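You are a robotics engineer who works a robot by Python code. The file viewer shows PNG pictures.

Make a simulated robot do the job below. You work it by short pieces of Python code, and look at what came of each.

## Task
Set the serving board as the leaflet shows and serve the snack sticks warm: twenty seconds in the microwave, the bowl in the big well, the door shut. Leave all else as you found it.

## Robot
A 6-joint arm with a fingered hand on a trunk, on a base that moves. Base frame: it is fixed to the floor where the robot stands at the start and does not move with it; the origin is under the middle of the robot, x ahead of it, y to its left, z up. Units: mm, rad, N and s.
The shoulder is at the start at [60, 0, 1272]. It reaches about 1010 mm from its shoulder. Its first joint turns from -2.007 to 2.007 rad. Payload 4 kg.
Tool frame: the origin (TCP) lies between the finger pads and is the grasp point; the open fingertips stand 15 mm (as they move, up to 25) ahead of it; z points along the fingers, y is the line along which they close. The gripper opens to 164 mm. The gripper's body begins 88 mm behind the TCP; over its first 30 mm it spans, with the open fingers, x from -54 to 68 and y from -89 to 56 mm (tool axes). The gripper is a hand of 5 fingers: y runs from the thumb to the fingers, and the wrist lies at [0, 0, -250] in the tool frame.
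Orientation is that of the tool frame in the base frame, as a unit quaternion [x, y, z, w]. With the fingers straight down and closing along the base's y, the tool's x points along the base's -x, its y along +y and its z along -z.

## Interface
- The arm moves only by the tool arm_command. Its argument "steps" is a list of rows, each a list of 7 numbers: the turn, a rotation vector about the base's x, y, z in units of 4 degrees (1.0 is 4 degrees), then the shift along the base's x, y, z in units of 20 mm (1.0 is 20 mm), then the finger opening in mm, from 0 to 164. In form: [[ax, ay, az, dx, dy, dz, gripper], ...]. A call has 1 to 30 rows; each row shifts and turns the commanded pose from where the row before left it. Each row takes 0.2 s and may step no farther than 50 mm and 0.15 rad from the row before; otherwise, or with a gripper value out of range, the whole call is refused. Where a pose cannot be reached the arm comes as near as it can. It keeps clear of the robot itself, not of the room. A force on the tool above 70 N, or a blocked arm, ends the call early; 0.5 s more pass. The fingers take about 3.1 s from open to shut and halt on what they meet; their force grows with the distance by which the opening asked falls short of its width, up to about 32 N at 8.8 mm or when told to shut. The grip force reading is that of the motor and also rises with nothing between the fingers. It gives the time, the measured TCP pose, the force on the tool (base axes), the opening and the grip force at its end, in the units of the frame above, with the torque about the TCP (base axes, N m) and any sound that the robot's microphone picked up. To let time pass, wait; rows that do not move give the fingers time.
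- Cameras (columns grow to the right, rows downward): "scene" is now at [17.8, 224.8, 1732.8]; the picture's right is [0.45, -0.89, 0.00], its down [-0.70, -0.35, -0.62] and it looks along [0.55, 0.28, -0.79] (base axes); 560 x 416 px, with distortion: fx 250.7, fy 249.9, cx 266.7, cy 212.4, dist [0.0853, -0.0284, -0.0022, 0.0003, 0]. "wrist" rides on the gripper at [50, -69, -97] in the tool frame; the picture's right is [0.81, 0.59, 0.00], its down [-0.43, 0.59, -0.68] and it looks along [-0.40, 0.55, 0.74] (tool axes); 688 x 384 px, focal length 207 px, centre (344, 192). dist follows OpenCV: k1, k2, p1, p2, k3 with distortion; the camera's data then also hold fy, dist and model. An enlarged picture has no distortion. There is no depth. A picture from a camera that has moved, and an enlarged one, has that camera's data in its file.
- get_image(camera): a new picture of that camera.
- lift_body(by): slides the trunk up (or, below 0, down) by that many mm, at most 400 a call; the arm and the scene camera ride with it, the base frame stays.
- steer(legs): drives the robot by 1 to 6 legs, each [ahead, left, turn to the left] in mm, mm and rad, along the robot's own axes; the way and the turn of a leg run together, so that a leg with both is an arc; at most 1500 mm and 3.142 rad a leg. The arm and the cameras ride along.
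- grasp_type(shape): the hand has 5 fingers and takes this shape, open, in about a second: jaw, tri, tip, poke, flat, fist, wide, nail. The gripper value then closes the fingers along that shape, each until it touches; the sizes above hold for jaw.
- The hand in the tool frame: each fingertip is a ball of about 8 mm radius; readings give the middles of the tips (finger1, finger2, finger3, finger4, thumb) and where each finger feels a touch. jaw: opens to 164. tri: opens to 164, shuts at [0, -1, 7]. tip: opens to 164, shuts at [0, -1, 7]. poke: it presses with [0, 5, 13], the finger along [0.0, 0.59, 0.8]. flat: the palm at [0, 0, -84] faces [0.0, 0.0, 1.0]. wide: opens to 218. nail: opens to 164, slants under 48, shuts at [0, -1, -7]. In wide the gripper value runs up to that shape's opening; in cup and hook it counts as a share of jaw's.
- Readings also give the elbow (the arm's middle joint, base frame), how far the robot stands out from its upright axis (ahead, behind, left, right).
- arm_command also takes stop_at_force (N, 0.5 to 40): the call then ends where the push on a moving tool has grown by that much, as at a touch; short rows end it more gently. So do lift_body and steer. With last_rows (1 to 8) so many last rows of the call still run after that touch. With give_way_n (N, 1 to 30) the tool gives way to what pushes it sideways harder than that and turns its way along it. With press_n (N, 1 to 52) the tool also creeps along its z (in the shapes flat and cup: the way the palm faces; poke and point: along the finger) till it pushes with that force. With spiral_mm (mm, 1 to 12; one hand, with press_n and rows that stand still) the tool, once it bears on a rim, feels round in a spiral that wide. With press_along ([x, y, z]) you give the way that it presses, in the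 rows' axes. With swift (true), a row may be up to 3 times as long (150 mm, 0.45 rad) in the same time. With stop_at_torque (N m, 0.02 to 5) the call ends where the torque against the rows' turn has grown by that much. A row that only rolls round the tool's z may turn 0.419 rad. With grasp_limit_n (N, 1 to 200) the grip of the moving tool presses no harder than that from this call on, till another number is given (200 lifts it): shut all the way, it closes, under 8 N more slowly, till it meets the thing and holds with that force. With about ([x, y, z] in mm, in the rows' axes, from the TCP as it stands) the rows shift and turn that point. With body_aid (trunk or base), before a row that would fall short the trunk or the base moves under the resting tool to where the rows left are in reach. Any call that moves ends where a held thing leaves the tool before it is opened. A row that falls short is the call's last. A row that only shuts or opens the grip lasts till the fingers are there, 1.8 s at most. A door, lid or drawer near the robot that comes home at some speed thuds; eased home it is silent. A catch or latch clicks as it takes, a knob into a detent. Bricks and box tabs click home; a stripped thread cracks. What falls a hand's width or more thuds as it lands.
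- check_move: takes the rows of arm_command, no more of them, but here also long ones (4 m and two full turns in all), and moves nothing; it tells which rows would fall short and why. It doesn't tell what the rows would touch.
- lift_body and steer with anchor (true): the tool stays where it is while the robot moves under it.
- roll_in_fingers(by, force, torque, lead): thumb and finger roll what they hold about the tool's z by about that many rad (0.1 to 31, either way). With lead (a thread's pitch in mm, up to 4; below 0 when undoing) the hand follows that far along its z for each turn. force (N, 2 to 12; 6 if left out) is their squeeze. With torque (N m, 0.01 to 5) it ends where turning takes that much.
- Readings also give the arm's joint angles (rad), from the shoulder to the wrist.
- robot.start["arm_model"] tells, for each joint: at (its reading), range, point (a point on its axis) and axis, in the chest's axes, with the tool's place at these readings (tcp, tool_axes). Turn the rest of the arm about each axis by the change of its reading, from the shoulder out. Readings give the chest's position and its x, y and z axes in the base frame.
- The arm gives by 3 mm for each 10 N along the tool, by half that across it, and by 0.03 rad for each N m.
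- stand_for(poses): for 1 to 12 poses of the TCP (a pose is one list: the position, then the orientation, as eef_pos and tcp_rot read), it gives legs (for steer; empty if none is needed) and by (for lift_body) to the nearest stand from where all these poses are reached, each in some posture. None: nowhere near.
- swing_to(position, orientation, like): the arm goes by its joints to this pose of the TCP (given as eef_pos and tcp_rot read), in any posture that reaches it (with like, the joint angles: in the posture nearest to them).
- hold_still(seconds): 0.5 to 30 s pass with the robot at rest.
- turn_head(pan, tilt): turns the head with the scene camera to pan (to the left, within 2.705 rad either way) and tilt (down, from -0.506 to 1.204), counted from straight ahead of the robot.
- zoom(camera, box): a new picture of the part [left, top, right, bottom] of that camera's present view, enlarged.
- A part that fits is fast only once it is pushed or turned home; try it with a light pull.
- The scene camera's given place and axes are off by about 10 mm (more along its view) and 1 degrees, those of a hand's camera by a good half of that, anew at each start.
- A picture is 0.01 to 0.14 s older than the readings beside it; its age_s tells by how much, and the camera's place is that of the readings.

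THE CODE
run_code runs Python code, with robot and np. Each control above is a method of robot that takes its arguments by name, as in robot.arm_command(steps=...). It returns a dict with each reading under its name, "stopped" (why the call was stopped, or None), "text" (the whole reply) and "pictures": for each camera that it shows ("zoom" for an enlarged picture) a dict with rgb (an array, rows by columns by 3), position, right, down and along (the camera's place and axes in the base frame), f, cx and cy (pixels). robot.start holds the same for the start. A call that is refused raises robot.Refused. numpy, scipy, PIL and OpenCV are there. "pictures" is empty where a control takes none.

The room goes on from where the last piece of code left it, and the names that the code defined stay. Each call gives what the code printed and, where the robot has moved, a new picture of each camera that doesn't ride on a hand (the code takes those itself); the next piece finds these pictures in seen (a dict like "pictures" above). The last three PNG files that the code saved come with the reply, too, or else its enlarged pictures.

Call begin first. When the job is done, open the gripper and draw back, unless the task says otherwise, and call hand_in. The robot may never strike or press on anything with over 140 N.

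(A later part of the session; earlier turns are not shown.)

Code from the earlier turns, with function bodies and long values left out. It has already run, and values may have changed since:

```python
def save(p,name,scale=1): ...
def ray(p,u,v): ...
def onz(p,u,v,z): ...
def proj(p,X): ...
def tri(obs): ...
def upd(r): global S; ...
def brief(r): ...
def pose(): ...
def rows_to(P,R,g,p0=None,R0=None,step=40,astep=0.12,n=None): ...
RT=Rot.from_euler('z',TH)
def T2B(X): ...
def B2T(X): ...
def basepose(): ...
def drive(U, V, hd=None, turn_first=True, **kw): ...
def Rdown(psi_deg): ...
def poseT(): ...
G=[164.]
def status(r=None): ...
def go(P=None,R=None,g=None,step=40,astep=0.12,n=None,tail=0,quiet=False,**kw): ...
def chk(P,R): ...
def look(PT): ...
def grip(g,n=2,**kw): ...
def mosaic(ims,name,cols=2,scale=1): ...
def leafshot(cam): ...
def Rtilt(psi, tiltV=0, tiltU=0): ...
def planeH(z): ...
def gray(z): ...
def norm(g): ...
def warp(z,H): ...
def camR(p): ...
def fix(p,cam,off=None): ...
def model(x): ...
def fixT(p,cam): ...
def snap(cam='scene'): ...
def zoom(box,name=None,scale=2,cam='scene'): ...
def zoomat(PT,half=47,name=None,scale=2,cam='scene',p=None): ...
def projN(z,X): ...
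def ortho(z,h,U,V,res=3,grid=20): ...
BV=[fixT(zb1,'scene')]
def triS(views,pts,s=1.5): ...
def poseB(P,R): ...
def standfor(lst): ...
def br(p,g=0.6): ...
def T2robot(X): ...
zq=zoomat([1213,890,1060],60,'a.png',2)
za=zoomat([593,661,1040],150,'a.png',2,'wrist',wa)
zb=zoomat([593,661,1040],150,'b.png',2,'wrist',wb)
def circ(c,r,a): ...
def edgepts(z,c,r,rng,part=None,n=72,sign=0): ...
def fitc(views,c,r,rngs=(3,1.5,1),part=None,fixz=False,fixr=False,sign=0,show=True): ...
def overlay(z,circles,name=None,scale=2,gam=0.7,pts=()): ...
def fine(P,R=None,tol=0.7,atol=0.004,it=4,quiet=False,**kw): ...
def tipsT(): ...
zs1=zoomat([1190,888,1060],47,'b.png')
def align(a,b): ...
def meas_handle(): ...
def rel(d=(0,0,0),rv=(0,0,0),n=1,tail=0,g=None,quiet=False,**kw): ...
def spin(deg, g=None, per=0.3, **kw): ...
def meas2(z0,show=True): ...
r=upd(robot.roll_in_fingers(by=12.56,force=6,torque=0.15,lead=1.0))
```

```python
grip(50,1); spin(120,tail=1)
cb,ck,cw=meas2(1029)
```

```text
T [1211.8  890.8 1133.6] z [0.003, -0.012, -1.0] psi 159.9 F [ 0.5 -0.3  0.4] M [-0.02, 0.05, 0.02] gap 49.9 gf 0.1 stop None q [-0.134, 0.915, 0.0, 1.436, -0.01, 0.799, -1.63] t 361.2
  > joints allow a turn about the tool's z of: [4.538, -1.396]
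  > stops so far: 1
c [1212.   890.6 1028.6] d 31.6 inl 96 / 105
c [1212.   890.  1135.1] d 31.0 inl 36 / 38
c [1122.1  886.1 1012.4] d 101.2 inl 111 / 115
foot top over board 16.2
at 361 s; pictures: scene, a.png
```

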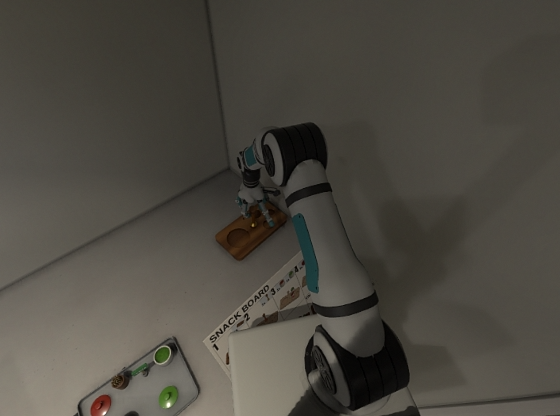

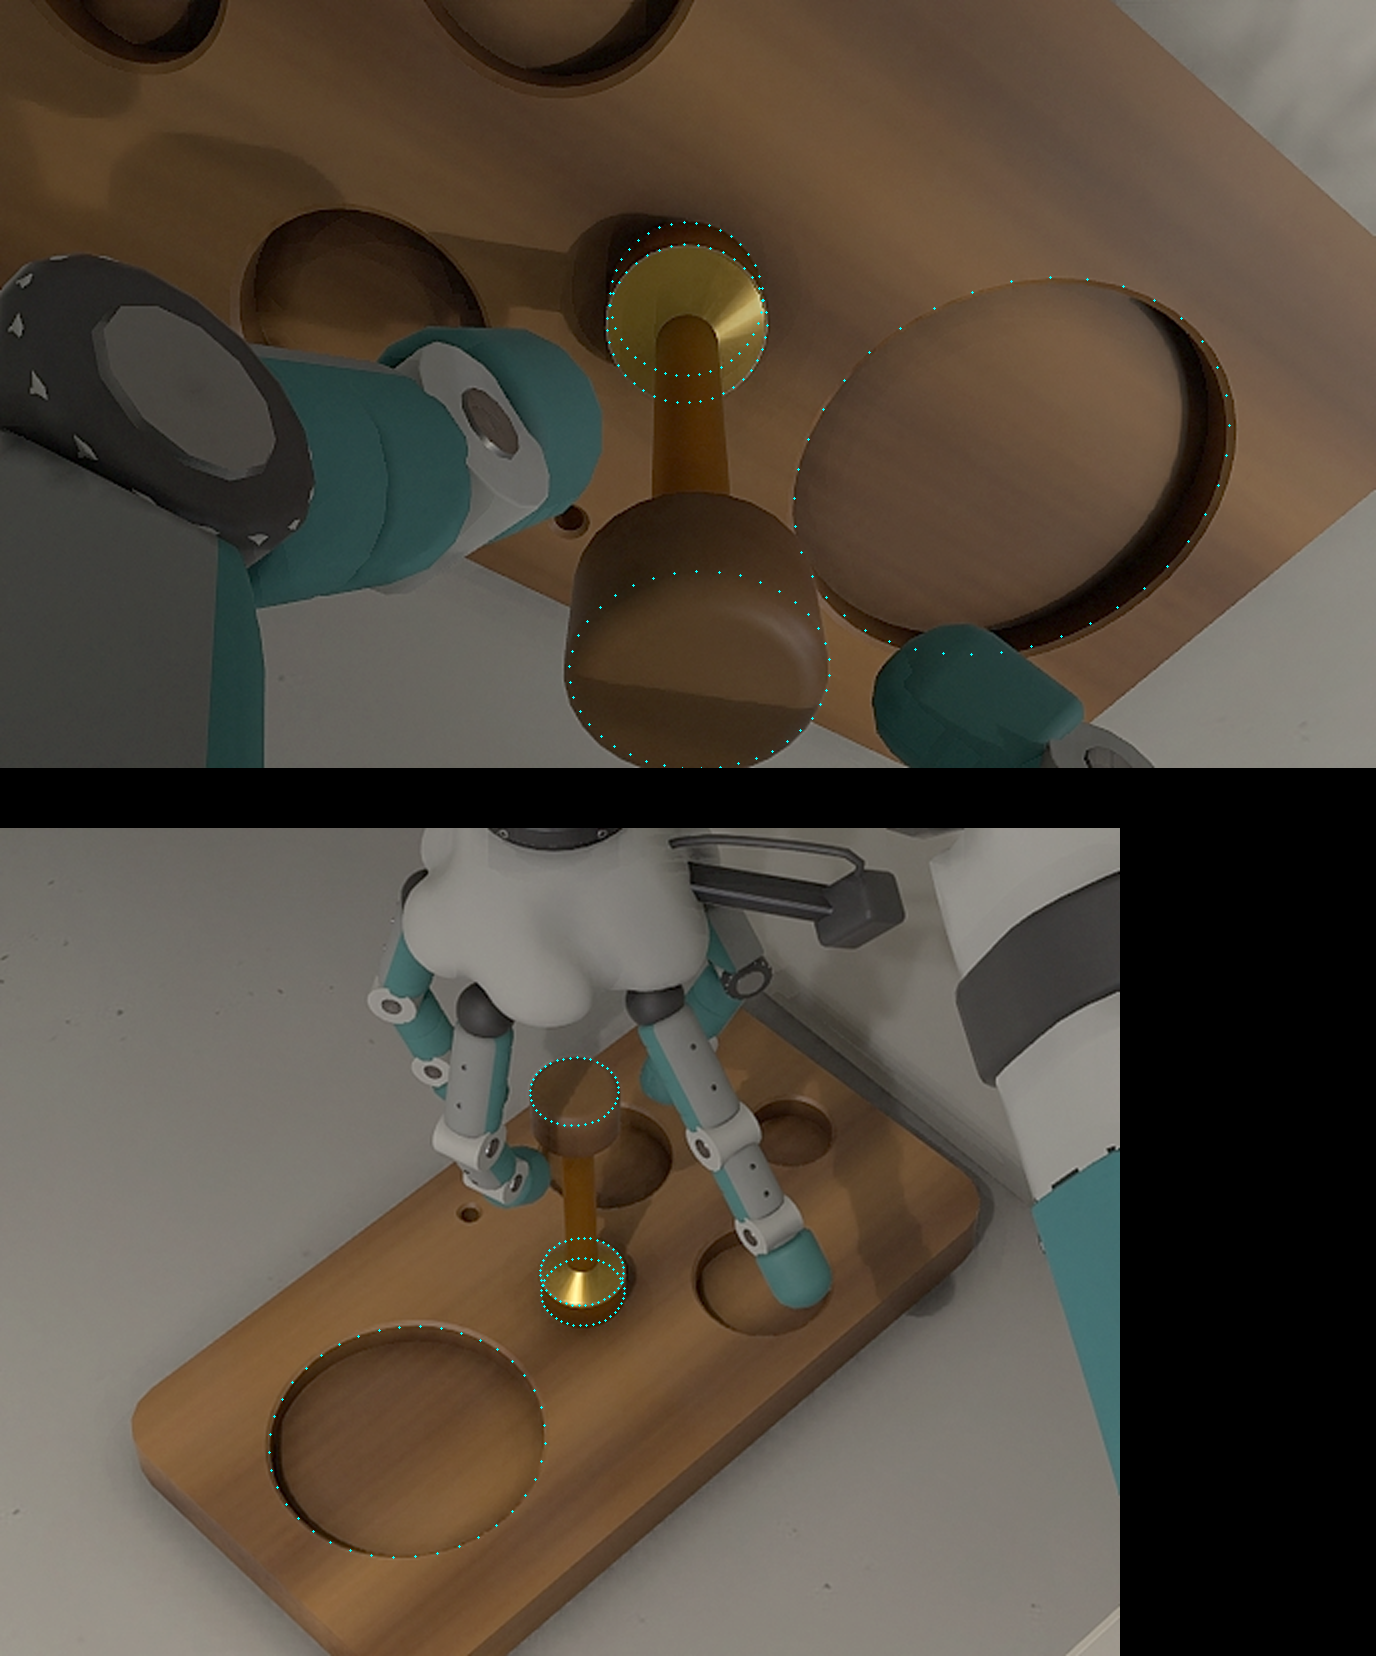

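```python
r=upd(robot.roll_in_fingers(by=25,force=7,torque=0.15,lead=1.0)); status(r)
```

```text
T [1211.6  890.7 1132.2] z [0.004, -0.014, -1.0] psi 83.3 F [-0.   0.4  0. ] M [0.02, 0.0, 0.01] gap 37.5 gf 0.1 stop the twist at the wrist rose to the torque asked for q [-0.134, 0.915, 0.0, 1.435, -0.01, 0.801, -0.295] t 379.0
  > mean force: [0.2, -0.04, 0.25]
  > stops so far: 1
  > fingers rolled: 1.152
  > strokes: 2
at 379 s; pictures: scene
```

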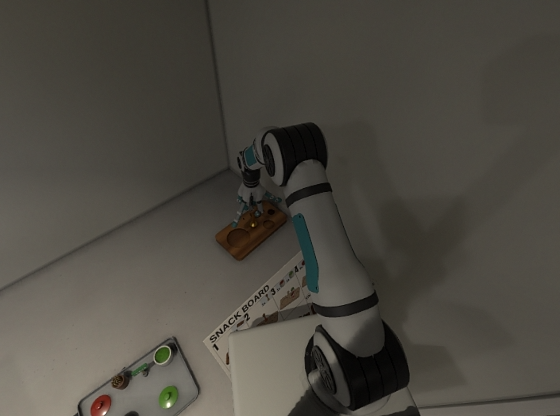

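```python
grip(55,1)
rel([0,0,50],n=3)
go([1090,880,1185],Rdown(60))
go([1090,880,1075],Rtilt(40,0,25),tail=2)
w=snap('wrist'); zf=zoomat([1212,890,1022],57,None,2,'wrist',w)
cb_,rb=fitc([zf],[1212,890.3,1028.4],15.8,rngs=(1.5,1,0.7),fixr=True)
cbot,rb=fitc([zf],cb_-[0,0,14],15.8,rngs=(1.5,1,0.7),fixr=True,part='near',fixz=True)
mosaic([br(w,.7),br(zf,.6)],'a.png',1,2)
```

```text
T [1211.3  891.7 1183.4] z [0.004, -0.014, -1.0] psi 83.3 F [0.2 0.1 0.5] M [-0.05, -0.03, 0.0] gap 54.4 gf 0.1 stop None q [-0.134, 0.826, 0.0, 1.449, -0.009, 0.876, -0.297] t 380.9
  > joints allow a turn about the tool's z of: [3.316, -2.618]
  > stops so far: 1
T [1088.4  881.  1186.8] z [0.008, 0.0, -1.0] psi 59.7 F [-0.6 -0.2  0.6] M [0.0, -0.02, 0.02] gap 54.4 gf 0.0 stop None q [-0.323, 0.7, 0.0, 1.676, -0.007, 0.759, 0.304] t 382.1
  > joints allow a turn about the tool's z of: [2.618, -3.316]
  > stops so far: 1
T [1092.8  877.  1074.3] z [0.42, 0.006, -0.908] psi 43.0 F [-0.2  0.8 -0.5] M [0.03, 0.02, 0.02] gap 54.4 gf 0.0 stop None q [-0.499, 0.949, 0.0, 1.658, -0.763, 0.648, 1.457] t 383.7
  > mean force: [0.42, -0.32, -0.46]
  > joints allow a turn about the tool's z of: [1.571, -4.363]
  > stops so far: 1
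c [1200.1  889.3 1032.9] d 31.6 inl 43 / 48
c [1200.3  890.3 1018.9] d 31.6 inl 25 / 26
at 384 s; pictures: scene, a.png
```

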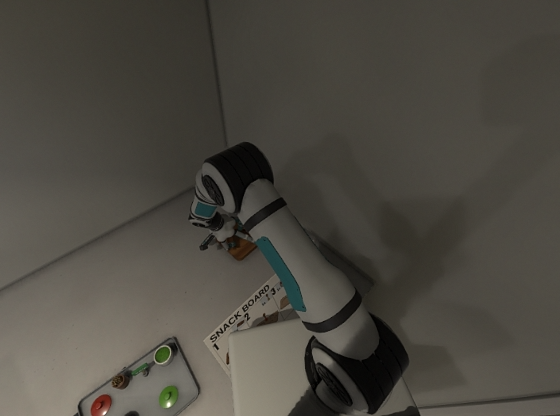

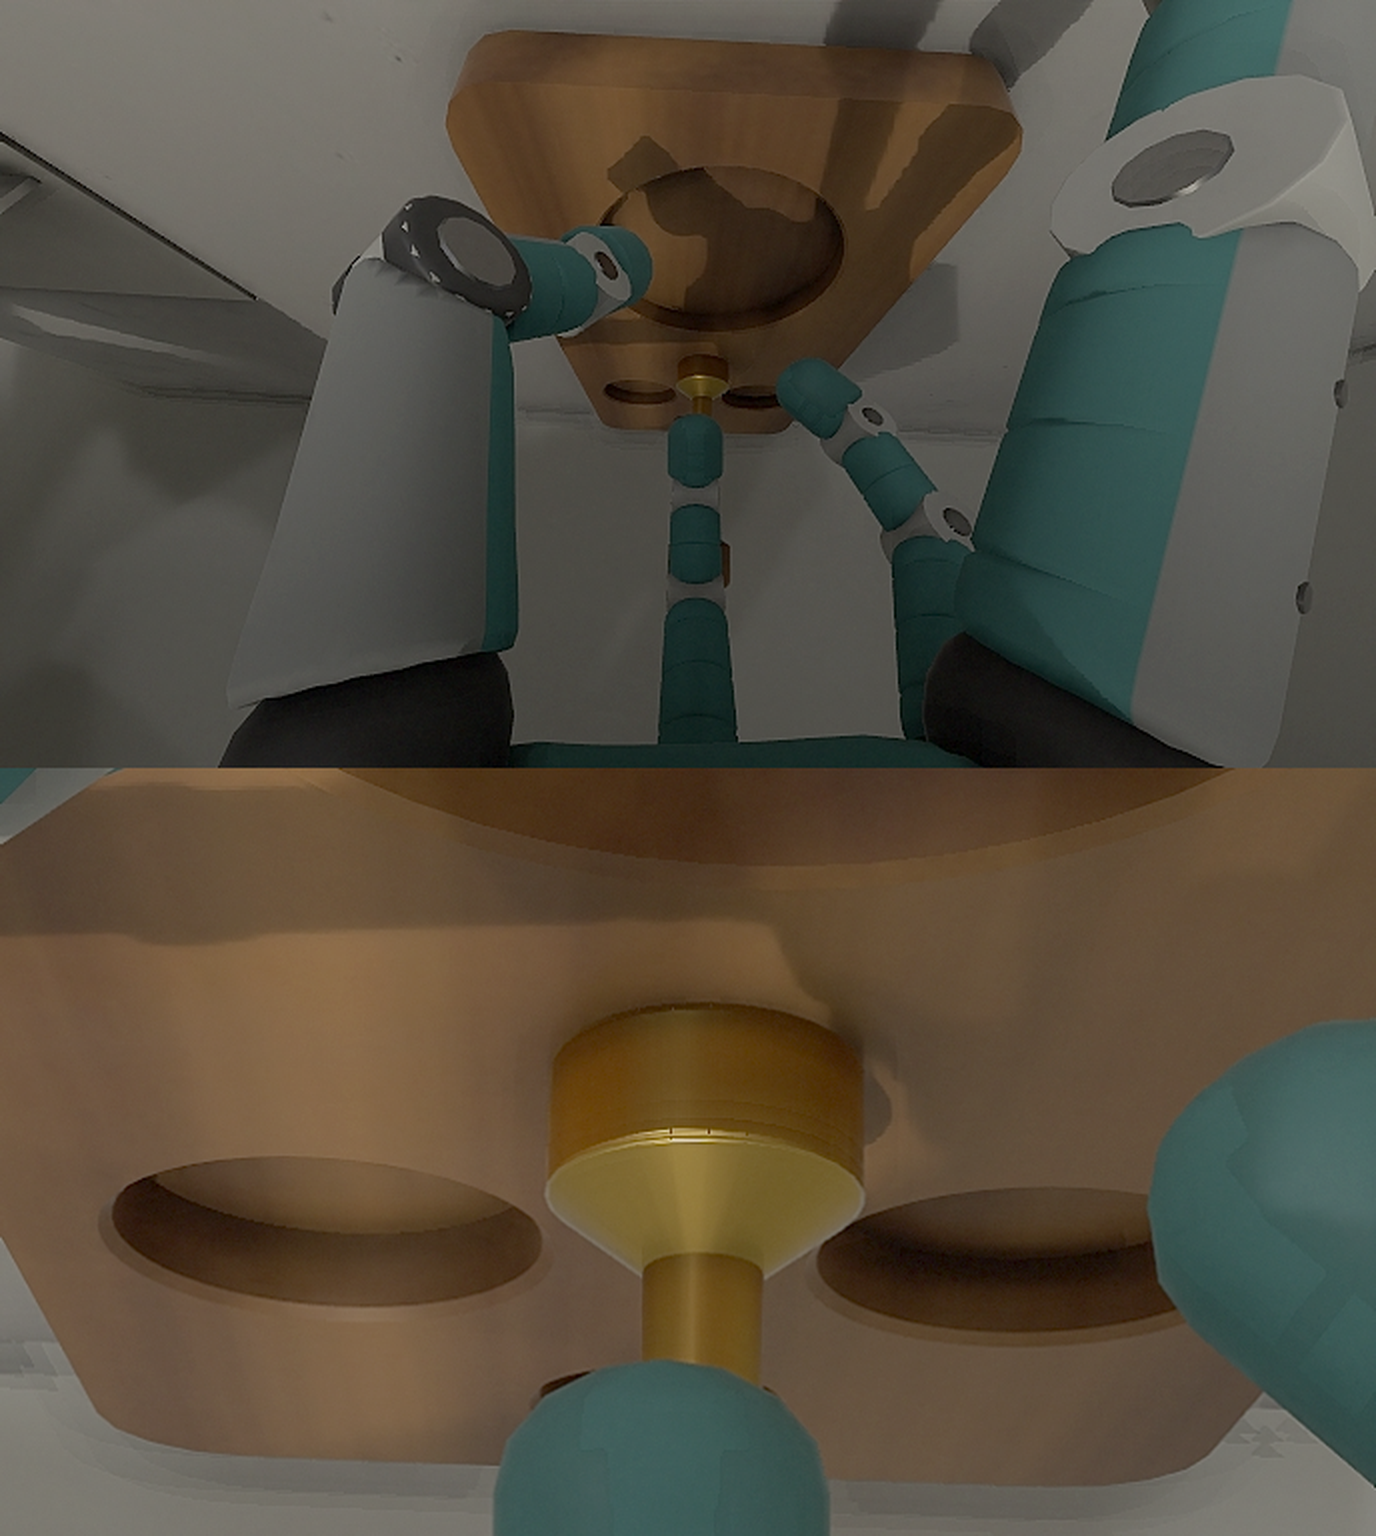

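```python
def onU(p,u,v,U):
    o,d=ray(p,u,v); return o+d*(U-o[0])/d[0]
print('foot bottom',onU(zf,705/2,235/2,1212-16),'foot rim',onU(zf,705/2,368/2,1212-16))
print('bigwell far top',onU(zf,780/2,121/2,1122.3+52.3),'chamfer low',onU(zf,780/2,97/2,1122.3+50.5))
print('red near',onU(zf,310/2,389/2,1268-27.7),'red far top',onU(zf,370/2,552/2,1268+27.7),'red far low',onU(zf,370/2,538/2,1268+26),'floor',onU(zf,370/2,466/2,1268+26))
WELL={}
for nm,c,r_ in (('big',[1122.3,886.3,1012],50.6),('red',[1268,849.5,1012],26),('green',[1264.5,935.5,1012],26),('small',[1326.5,895,1012],17)):
    print(nm); WELL[nm]=fitc([zs1,zq,BV[2],BV[1]],c,r_,rngs=(1.5,1,0.7))
```

```text
foot bottom [1196.   889.9 1013.2] foot rim [1196.   890.1 1027.3]
bigwell far top [1174.6  894.3 1012.4] chamfer low [1172.8  894.1 1011. ]
red near [1240.3  850.1 1012.8] red far top [1295.7  855.7 1012.2] red far low [1294.   855.7 1010.9] floor [1294.   855.  1000.7]
big
c [1122.6  886.5 1011.8] d 101.2 inl 221 / 234
red
c [1268.4  849.8 1011.6] d 52.6 inl 199 / 213
green
c [1265.   936.  1011.6] d 52.4 inl 213 / 217
small
c [1326.8  895.8 1011.3] d 34.4 inl 211 / 223
at 384 s; pictures: none, as the robot has not moved
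```

```python
go([1090,880,1190],Rdown(80))
go([1211.8,890.3,1185],Rdown(160))
go([1211.8,890.3,1133],Rdown(160),step=10,stop_at_force=5); fine([1211.8,890.3,1133],Rdown(160),it=2)
grip(38,1); grip(0,3,grasp_limit_n=20); status()
z_before=zoomat([1200,888,1060],47)
for i in range(8):
    r=spin(-3,tail=2,quiet=True)
    Mz=r['ft_torque'][2]; print(i,Mz,r['joint angles'][6],r['wrist_force'],[l for l in r['text'].split('\n') if 'sound' in l or 'hear' in l])
    if abs(Mz)>0.22: break
z_after=zoomat([1200,888,1060],47)
for z in (z_before,z_after): fitc([z],[1122.6,886.5,1011.8],50.6,rngs=(2,1,0.7),fixz=True)
mosaic([z_before,z_after],'a.png',2,1.3)
```

```text
T [1088.8  882.2 1188.1] z [-0.001, -0.002, -1.0] psi 80.3 F [-0.6 -0.1 -0.4] M [-0.02, -0.01, 0.01] gap 54.4 gf 0.1 stop None q [-0.321, 0.702, 0.0, 1.663, 0.003, 0.777, -0.066] t 385.5
  > joints allow a turn about the tool's z of: [2.967, -2.967]
  > stops so far: 1
T [1209.9  889.7 1185. ] z [-0.002, 0.001, -1.0] psi 159.7 F [ 0.5  0.4 -0.9] M [0.04, 0.01, -0.02] gap 54.4 gf 0.0 stop None q [-0.131, 0.812, 0.0, 1.471, 0.003, 0.857, -1.641] t 388.4
  > joints allow a turn about the tool's z of: [4.538, -1.222]
  > stops so far: 1
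T [1211.6  889.5 1132.3] z [0.0, 0.0, -1.0] psi 160.0 F [-0.6 -0.2  0.7] M [-0.01, -0.01, -0.01] gap 54.4 gf 0.1 stop None q [-0.129, 0.908, 0.0, 1.449, 0.002, 0.784, -1.648] t 391.0
  > joints allow a turn about the tool's z of: [4.538, -1.222]
  > stops so far: 1
T [1212.   889.4 1135.2] z [0.0, 0.0, -1.0] psi 160.0 F [ 0.6 -0.  -0.4] M [0.02, 0.03, -0.02] gap 54.4 gf 0.1 stop None q [-0.127, 0.902, 0.0, 1.452, 0.002, 0.785, -1.648] t 391.9
  > joints allow a turn about the tool's z of: [4.538, -1.222]
  > stops so far: 1
T [1211.8  889.8 1135. ] z [-0.002, 0.001, -1.0] psi 160.0 F [-0.2  0.9  0.4] M [0.02, -0.01, 0.0] gap 25.9 gf 14.3 stop None q [-0.127, 0.904, 0.0, 1.452, 0.003, 0.784, -1.649] t 394.5
  > mean force: [0.13, 1.21, 0.22]
  > touch: [-, [8.4, 12.7, 5.7], [-9.3, 14.0, 7.0], -, [-0.3, -14.6, 6.0]]
  > joints allow a turn about the tool's z of: [4.538, -1.222]
  > stops so far: 1
0 0.1 -1.597 [-0.4, 2.6, 0.4] []
1 0.18 -1.552 [0.2, 2.7, -0.5] []
2 0.19 -1.496 [0.2, 2.0, 0.2] []
3 0.23 -1.442 [-1.4, 2.3, -0.8] []
c [1122.4  886.3 1011.8] d 101.3 inl 66 / 67
c [1122.5  886.5 1011.8] d 101.2 inl 67 / 68
at 398 s; pictures: scene, a.png
```

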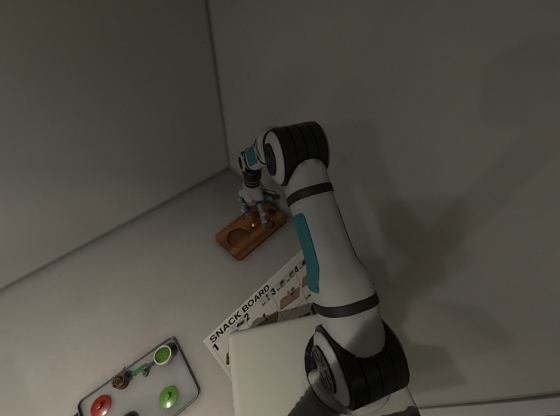

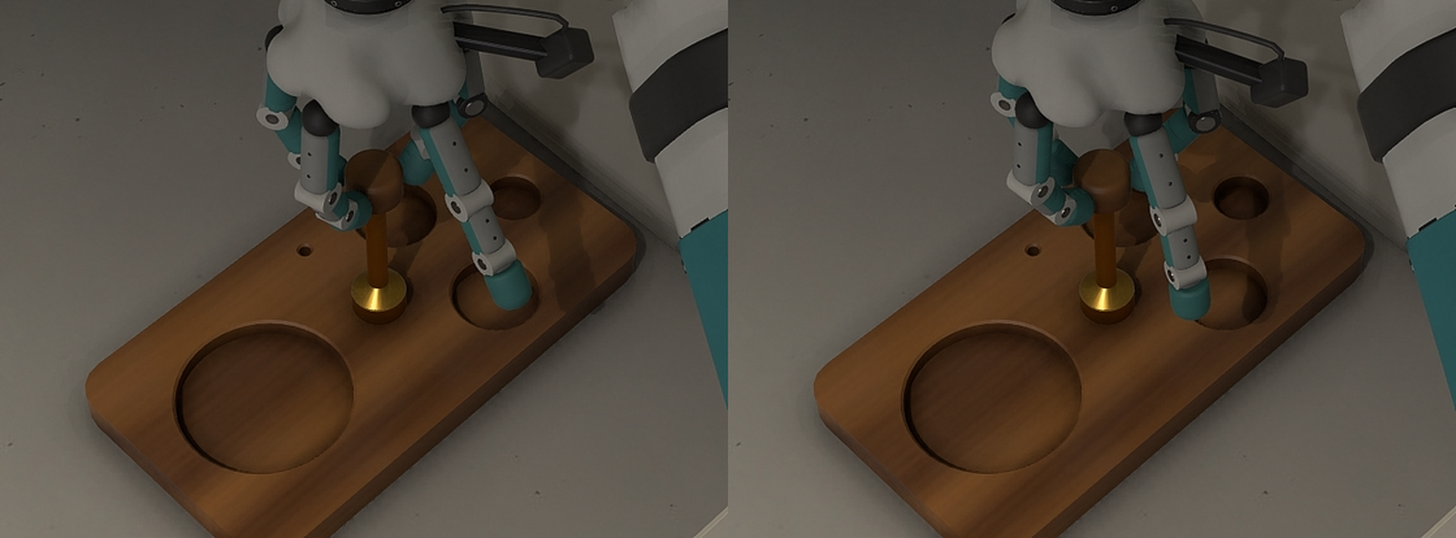

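```python
grip(50,1); rel([0,0,45],n=3,quiet=True)
upd(robot.grasp_type(shape='jaw')); grip(55,2)
go([1211.8,890.3,1133],Rdown(160),step=10,stop_at_force=5); fine([1211.8,890.3,1133],Rdown(160),it=2)
grip(38,1); grip(0,3,grasp_limit_n=25); status()
for i in range(10):
    r=spin(-2,tail=2,quiet=True)
    Mz=r['ft_torque'][2]; print(i,Mz,r['joint angles'][6],r['wrist_force'],[l for l in r['text'].split('\n') if 'sound' in l or 'hear' in l])
    if abs(Mz)>0.29: break
z_after=zoomat([1200,888,1060],47)
fitc([z_after],[1122.6,886.5,1011.8],50.6,rngs=(3,1,0.7),fixz=True)
```

```text
T [1212.3  891.6 1133.4] z [-0.004, 0.001, -1.0] psi 160.0 F [ 0.9 -0.4  0.6] M [-0.01, 0.0, 0.0] gap 55.9 gf 0.0 stop None q [-0.129, 0.911, 0.0, 1.443, 0.007, 0.785, -1.653] t 406.7
  > joints allow a turn about the tool's z of: [4.538, -1.222]
  > stops so far: 1
T [1213.7  890.5 1135.3] z [-0.0, 0.003, -1.0] psi 160.2 F [0.2 0.7 0. ] M [0.02, 0.01, -0.02] gap 55.9 gf 0.1 stop None q [-0.129, 0.904, 0.0, 1.45, 0.005, 0.78, -1.651] t 407.9
  > joints allow a turn about the tool's z of: [4.538, -1.222]
  > stops so far: 1
T [1212.1  891.1 1134.2] z [-0.001, 0.006, -1.0] psi 160.2 F [-0.5  0.2 -0.3] M [0.05, 0.03, 0.0] gap 26.3 gf 17.3 stop None q [-0.129, 0.904, 0.0, 1.452, 0.005, 0.777, -1.651] t 411.2
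  > mean force: [0.41, 0.46, 0.37]
  > touch: [[14.3, -5.2, 6.2], [9.6, 13.1, 6.2], [-9.2, 13.3, 7.3], [-14.3, -5.3, 5.5], [-0.1, -13.5, 6.8]]
  > joints allow a turn about the tool's z of: [4.538, -1.222]
  > stops so far: 1
0 0.09 -1.616 [2.3, 0.8, 0.4] []
1 0.19 -1.578 [3.0, -1.1, 0.3] []
2 0.23 -1.55 [1.6, -1.7, 0.6] []
3 0.22 -1.513 [1.0, -2.5, -0.6] []
4 0.29 -1.477 [0.8, -2.0, -0.1] []
5 0.39 -1.445 [0.8, -1.8, -0.4] []
c [1122.   886.3 1011.8] d 101.3 inl 66 / 68
at 416 s; pictures: scene, 363_zoom.png
```

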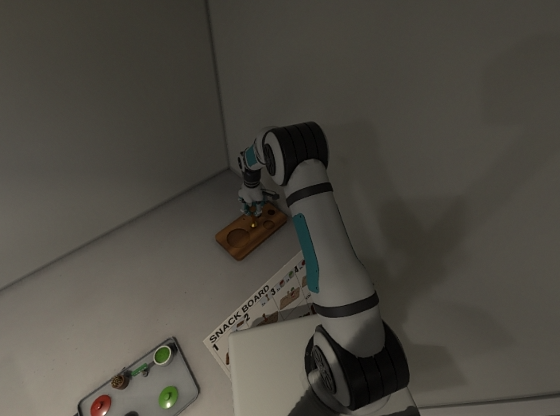

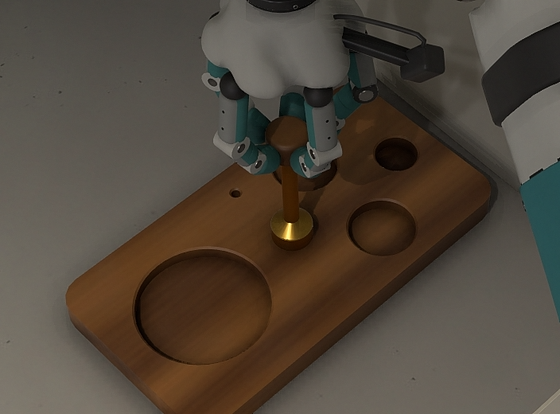

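```python
spin(3,quiet=True)
grip(60,2); rel([0,0,70],n=4,quiet=True)
go([780,860,1230],Rdown(145),g=164)
go([600,660,1150],Rdown(135),tail=2)
look([590,680,1030])
w=snap('wrist'); zt_a=zoomat([600,700,1030],120,'a.png',2,'wrist',w)
go([600,690,1150],Rdown(235),tail=2)
w=snap('wrist'); zt_b=zoomat([600,700,1030],120,'b.png',2,'wrist',w)
```

```text
T [ 780.6  859.  1229.4] z [0.006, 0.0, -1.0] psi 145.0 F [ 0.8 -0.9  0.1] M [-0.01, 0.02, 0.0] gap 162.8 gf 0.0 stop None q [-0.878, 0.607, 0.0, 1.698, -0.009, 0.833, -0.63] t 423.0
  > joints allow a turn about the tool's z of: [3.491, -2.269]
  > stops so far: 1
T [ 598.5  658.9 1149. ] z [0.006, 0.002, -1.0] psi 134.9 F [ 0.2  0.3 -0.2] M [-0.01, -0.02, 0.0] gap 162.8 gf 0.0 stop None q [-1.379, 0.618, 0.0, 1.957, -0.007, 0.565, 0.049] t 425.9
  > mean force: [-0.29, 0.13, -0.09]
  > joints allow a turn about the tool's z of: [2.967, -2.967]
  > stops so far: 1
T [ 599.9  692.9 1149.3] z [0.002, 0.0, -1.0] psi -124.6 F [1.  0.5 0. ] M [0.0, 0.03, 0.02] gap 162.8 gf 0.0 stop None q [-1.325, 0.661, 0.0, 1.874, 0.0, 0.606, -1.765] t 431.2
  > mean force: [-0.07, -0.34, 0.1]
  > joints allow a turn about the tool's z of: [4.712, -1.222]
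  > stops so far: 1
at 431 s; pictures: scene, a.png, b.png
```

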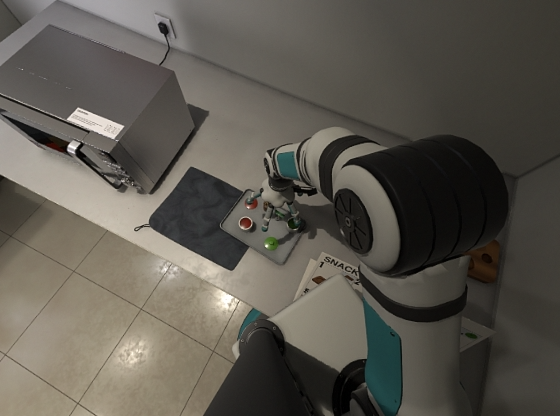

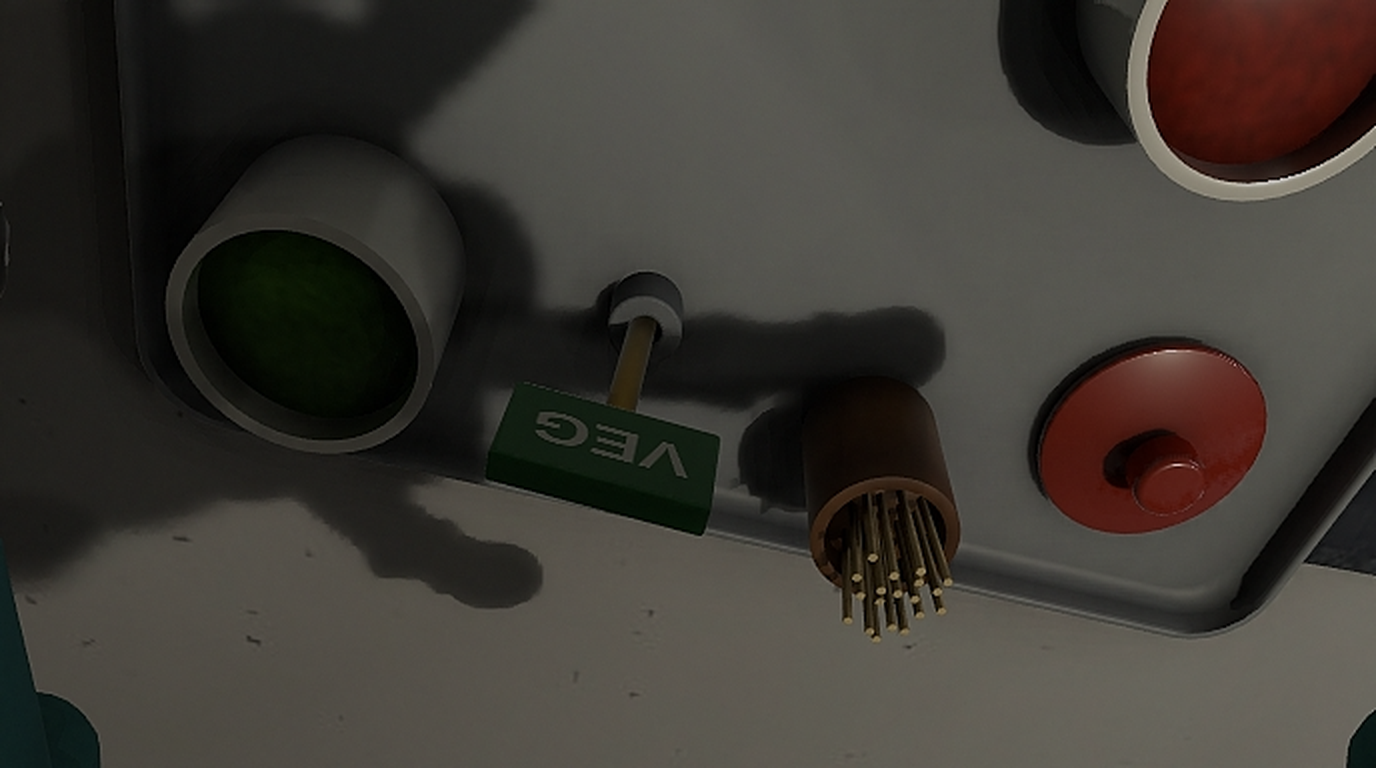

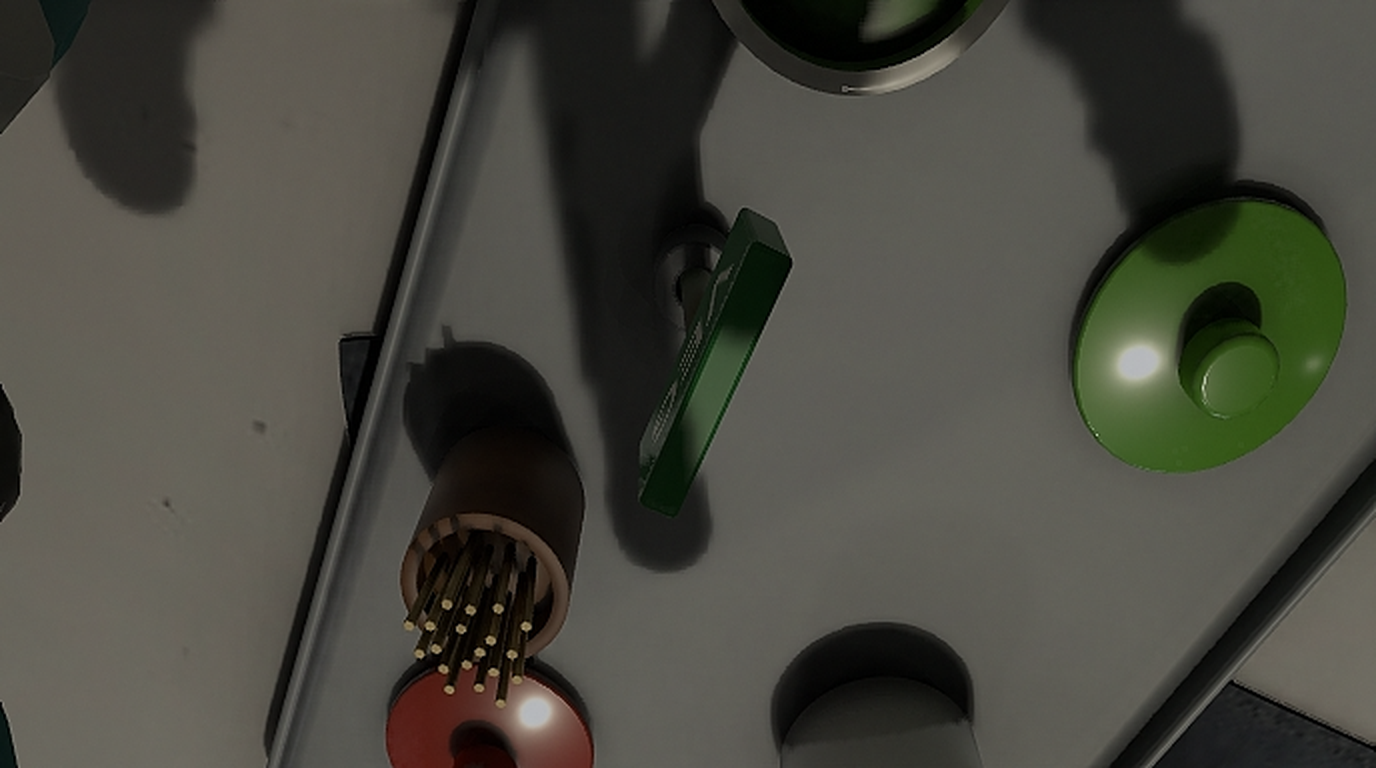

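```python
for nm,pp in dict(topBR=[(486,478),(752,240)],topBL=[(703,535),(638,498)],topFR=[(488,452),(793,262)],topFL=[(711,510),(675,519)],botFR=[(523,382),(776,222)],stand=[(645,325),(692,283)],hold=[(885,538),(486,587)],pick=[(876,638),(409,626)],rknob=[(1168,486),(480,775)]).items():
    print(nm,triS([zt_a,zt_b],pp,2))
Xc=triS([zt_a,zt_b],[(885,538),(486,587)],2)[0]
HOLD=fitc([zt_a,zt_b,za,zb],Xc,16,rngs=(1.5,1,0.7),sign=-1)
GP=fitc([zt_a,za,zt_b],[674.6,699.9,1036.6],25,rngs=(1.5,1,0.7),sign=-1)
RP=np.array([516.3,620.8,1039])
go([516.3,620.8,1150],Rdown(144.5),g=72)
go([516.3,620.8,1075],Rdown(144.5),step=20); fine([516.3,620.8,1075],Rdown(144.5),it=2)
w=snap('wrist'); z=zoomat(RP,120,None,2,'wrist',w)
c,r_=fitc([z],RP,25,rngs=(2,1,0.7),sign=-1,fixr=True)
overlay(z,[(c,r_)],'a.png',pts=list(tipsT()));
```

```text
topBR (array([ 635.1,  702. , 1068.2]), [0.3, 0.3])
topBL (array([ 596.1,  706. , 1071.2]), [0.1, 0.1])
topFR (array([ 634.8,  695.9, 1069.2]), [0.4, 0.4])
topFL (array([ 595.5,  699.7, 1072.4]), [0.3, 0.3])
botFR (array([ 632.2,  696.8, 1043. ]), [0.3, 0.3])
stand (array([ 609.1,  702.5, 1003.4]), [0.5, 0.5])
hold (array([ 553.5,  725.2, 1038.5]), [0.1, 0.1])
pick (array([ 554.6,  735.8, 1059.5]), [0.6, 0.6])
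rknob (array([ 487.2,  716.3, 1015.3]), [1.1, 1.1])
c [ 553.6  724.8 1038.8] d 30.7 inl 159 / 177
c [ 675.4  701.6 1031.8] d 51.0 inl 130 / 135
T [ 515.4  619.8 1151.2] z [0.003, 0.0, -1.0] psi 143.9 F [-0.1  0.3  0.4] M [-0.01, -0.01, 0.01] gap 71.2 gf 0.0 stop None q [-1.538, 0.689, 0.0, 1.81, -0.002, 0.641, 0.044] t 434.4
  > joints allow a turn about the tool's z of: [2.967, -2.967]
  > stops so far: 1
T [ 517.5  620.7 1075.7] z [0.001, -0.001, -1.0] psi 144.5 F [ 0.3  0.3 -0.4] M [0.02, 0.03, 0.0] gap 71.2 gf 0.1 stop None q [-1.532, 0.859, 0.0, 1.763, -0.002, 0.52, 0.028] t 435.7
  > joints allow a turn about the tool's z of: [2.967, -2.967]
  > stops so far: 1
T [ 516.1  620.9 1074.8] z [0.001, 0.001, -1.0] psi 144.5 F [-0.  -0.5 -0.1] M [0.02, 0.02, 0.02] gap 71.2 gf 0.1 stop None q [-1.534, 0.859, 0.0, 1.759, -0.002, 0.522, 0.03] t 436.6
  > joints allow a turn about the tool's z of: [2.967, -2.967]
  > stops so far: 1
c [ 515.6  620.5 1039.2] d 50.0 inl 55 / 64
at 437 s; pictures: scene, a.png
```

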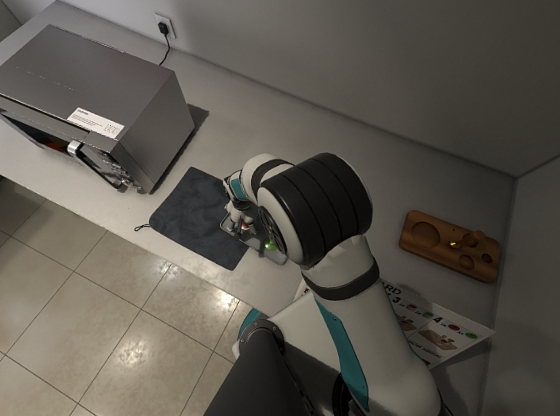

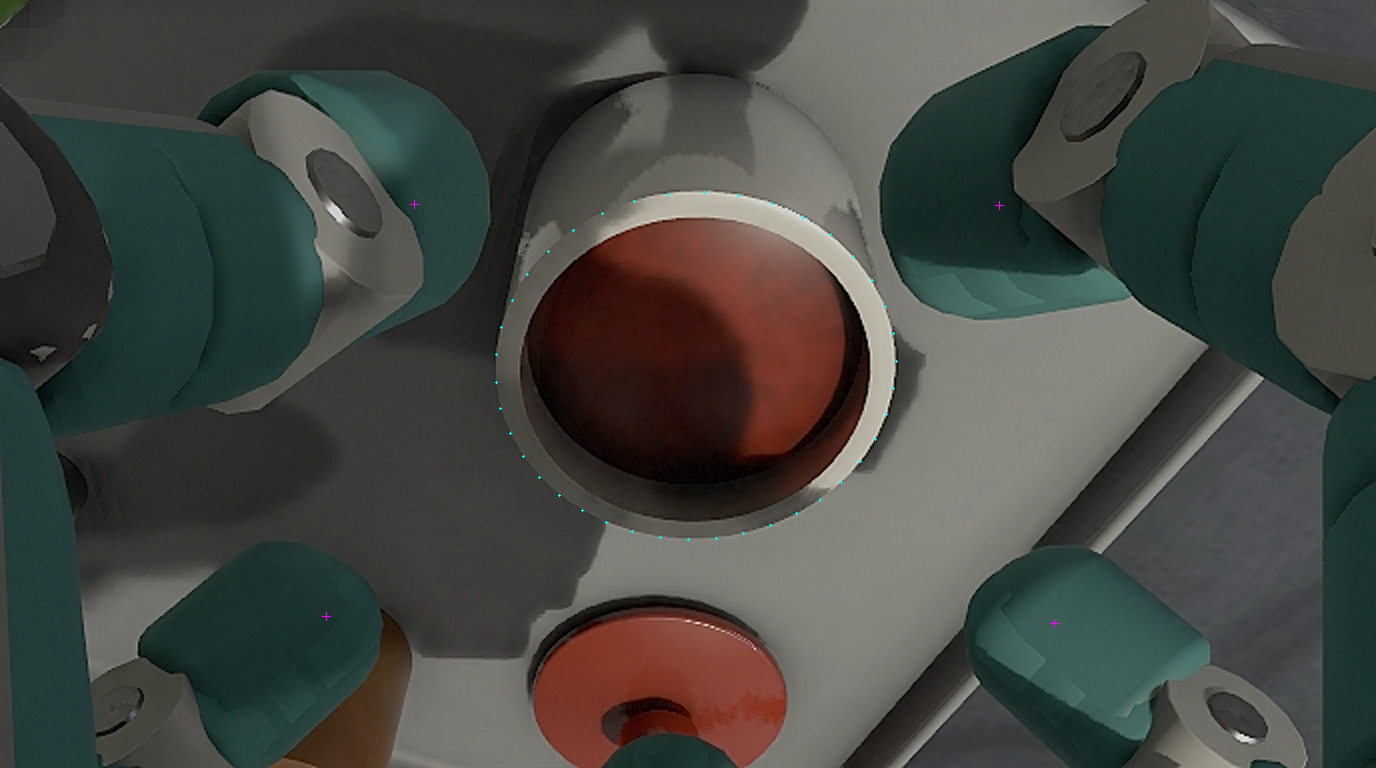

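```python
rel([-0.2,-0.2,-41.5],n=5,stop_at_force=5)
grip(56,1); grip(0,3,grasp_limit_n=12); status()
rel([0,0,30],n=4,quiet=True); rel([0,0,130],n=8,tail=2)
p,R=poseT()
z=zoomat(p-[0,0,10],120,None,2,'wrist')
c,r_=fitc([z],p+[0,0,5],25,rngs=(3,1,0.7),sign=-1,fixr=True); print(R.inv().apply(c-p))
overlay(z,[(c,r_),(c-[0,0,41],25)],'a.png',pts=list(tipsT()));
```

```text
T [ 517.   620.9 1034.2] z [0.001, 0.001, -1.0] psi 144.5 F [ 0.2  0.4 -0.4] M [0.01, 0.02, 0.01] gap 71.2 gf 0.0 stop None q [-1.536, 0.956, 0.0, 1.717, -0.002, 0.466, 0.031] t 438.7
  > joints allow a turn about the tool's z of: [2.967, -2.967]
  > stops so far: 1
T [ 517.1  620.9 1033.8] z [0.001, 0.001, -1.0] psi 144.5 F [0.1 0.5 0.3] M [0.01, -0.02, -0.02] gap 45.0 gf 12.1 stop None q [-1.536, 0.956, 0.0, 1.717, -0.002, 0.466, 0.031] t 441.2
  > mean force: [-0.08, -0.18, 0.36]
  > touch: [[23.1, -7.8, 5.9], [16.0, 20.0, 6.4], [-14.9, 20.4, 6.1], [-24.3, -7.0, 5.6], [-0.8, -24.0, 6.1]]
  > joints allow a turn about the tool's z of: [2.967, -2.967]
  > stops so far: 1
T [ 515.6  620.5 1193.2] z [0.001, 0.001, -1.0] psi 144.5 F [-0.2  0.2 -0.7] M [-0.02, -0.01, -0.02] gap 45.0 gf 12.1 stop None q [-1.538, 0.607, 0.0, 1.815, 0.0, 0.717, 0.033] t 444.6
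  > mean force: [-0.2, -0.18, -1.09]
  > touch: [[22.4, -8.2, 5.5], [14.7, 20.6, 5.0], [-13.7, 21.0, 5.7], [-24.4, -7.2, 5.3], [-0.9, -23.7, 6.1]]
  > joints allow a turn about the tool's z of: [2.967, -2.967]
  > stops so far: 1
c [ 515.8  621.2 1198.9] d 50.0 inl 57 / 59
[-0.7  0.3 -5.7]
at 445 s; pictures: scene, a.png
```

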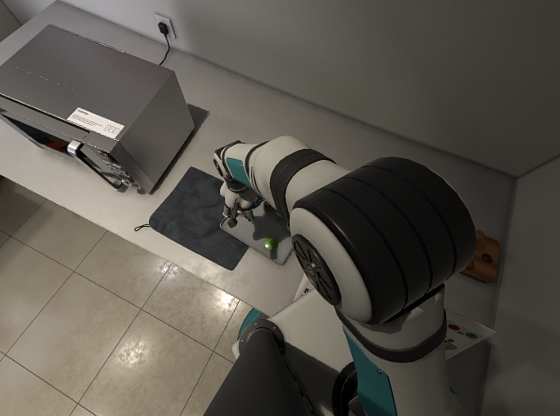

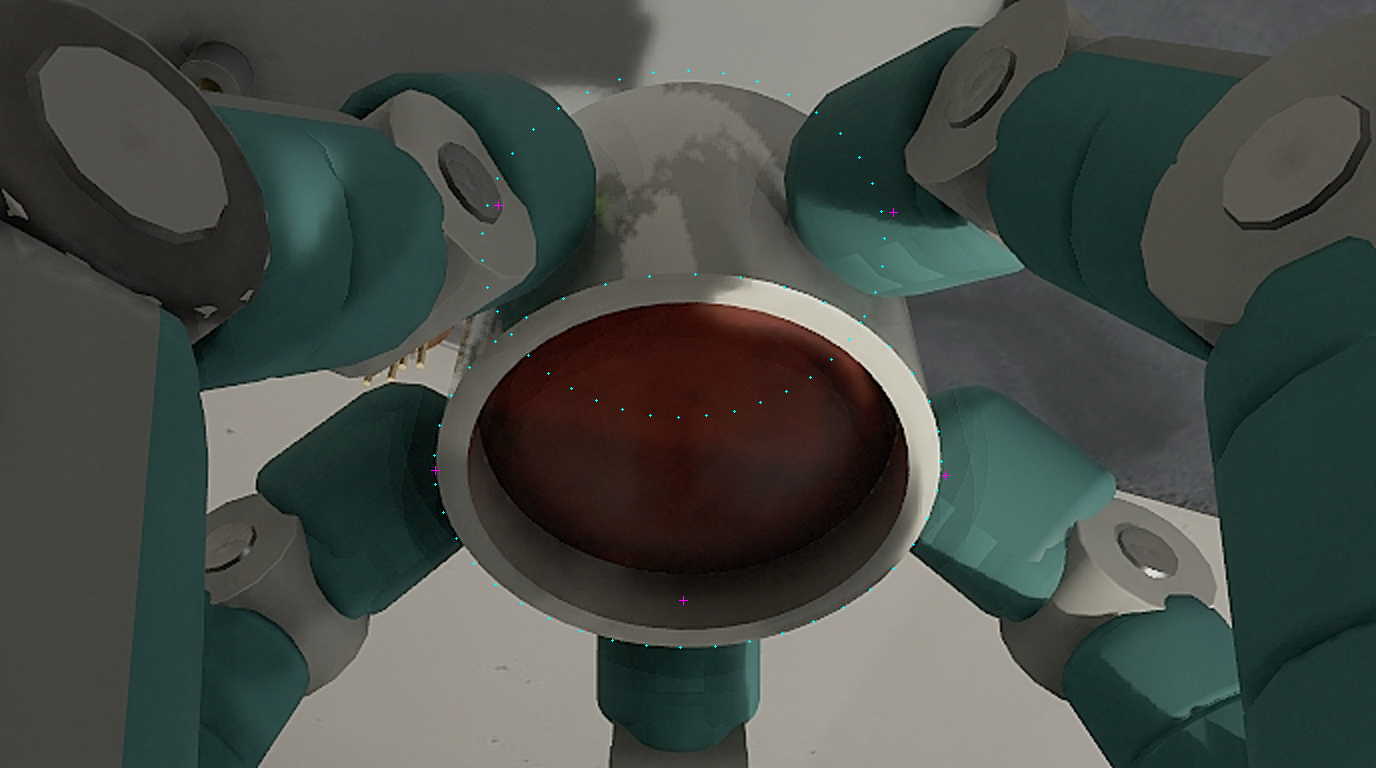

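```python
def carry(pts,R,step=22):
    p0,R0=pose(); rows=[]
    for P in pts:
        rr=rows_to(T2B(P),RT*R,G[0],p0=p0,R0=R0,step=step); rows+=rr; p0=T2B(P); R0=RT*R
    for i in range(0,len(rows),30):
        r=upd(robot.arm_command(steps=rows[i:i+30]))
        if r['stopped'] or 'out of reach' in r['text']: break
    status(r); return r
RW=np.array([1268.2,849.7,1011.6])
carry([[700,840,1215],[1268,849.5,1215]],Rdown(144.5))
look([1260,870,1040])
go([1268,849.5,1120],Rdown(144.5),step=12,stop_at_force=5,tail=1)
zs=zoomat([1250,870,1090],50,'a.png'); w=snap('wrist'); save(w,'b.png',2)
```

```text
T [1268.   849.9 1215.2] z [0.0, -0.006, -1.0] psi 144.6 F [-0.5 -0.4 -1.5] M [-0.02, -0.0, -0.02] gap 45.0 gf 12.0 stop None q [-0.017, 0.738, 0.0, 1.513, 0.0, 0.89, -1.489] t 454.1
  > touch: [[23.3, -8.6, 6.1], [16.1, 20.2, 5.8], [-14.4, 20.6, 6.4], [-25.0, -7.5, 6.4], [-0.5, -23.8, 5.8]]
  > joints allow a turn about the tool's z of: [4.363, -1.396]
  > stops so far: 1
T [1269.1  847.5 1120. ] z [-0.008, -0.0, -1.0] psi 144.6 F [ 0.6 -0.6 -1.4] M [-0.01, -0.03, -0.01] gap 45.3 gf 12.2 stop None q [-0.014, 0.909, 0.0, 1.491, 0.01, 0.744, -1.501] t 460.2
  > touch: [[23.6, -8.2, 5.4], [15.6, 19.5, 7.0], [-15.6, 21.1, 6.6], [-23.7, -6.9, 6.1], [-0.7, -23.9, 5.6]]
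  > joints allow a turn about the tool's z of: [4.363, -1.396]
  > stops so far: 1
at 460 s; pictures: scene, a.png, b.png
```

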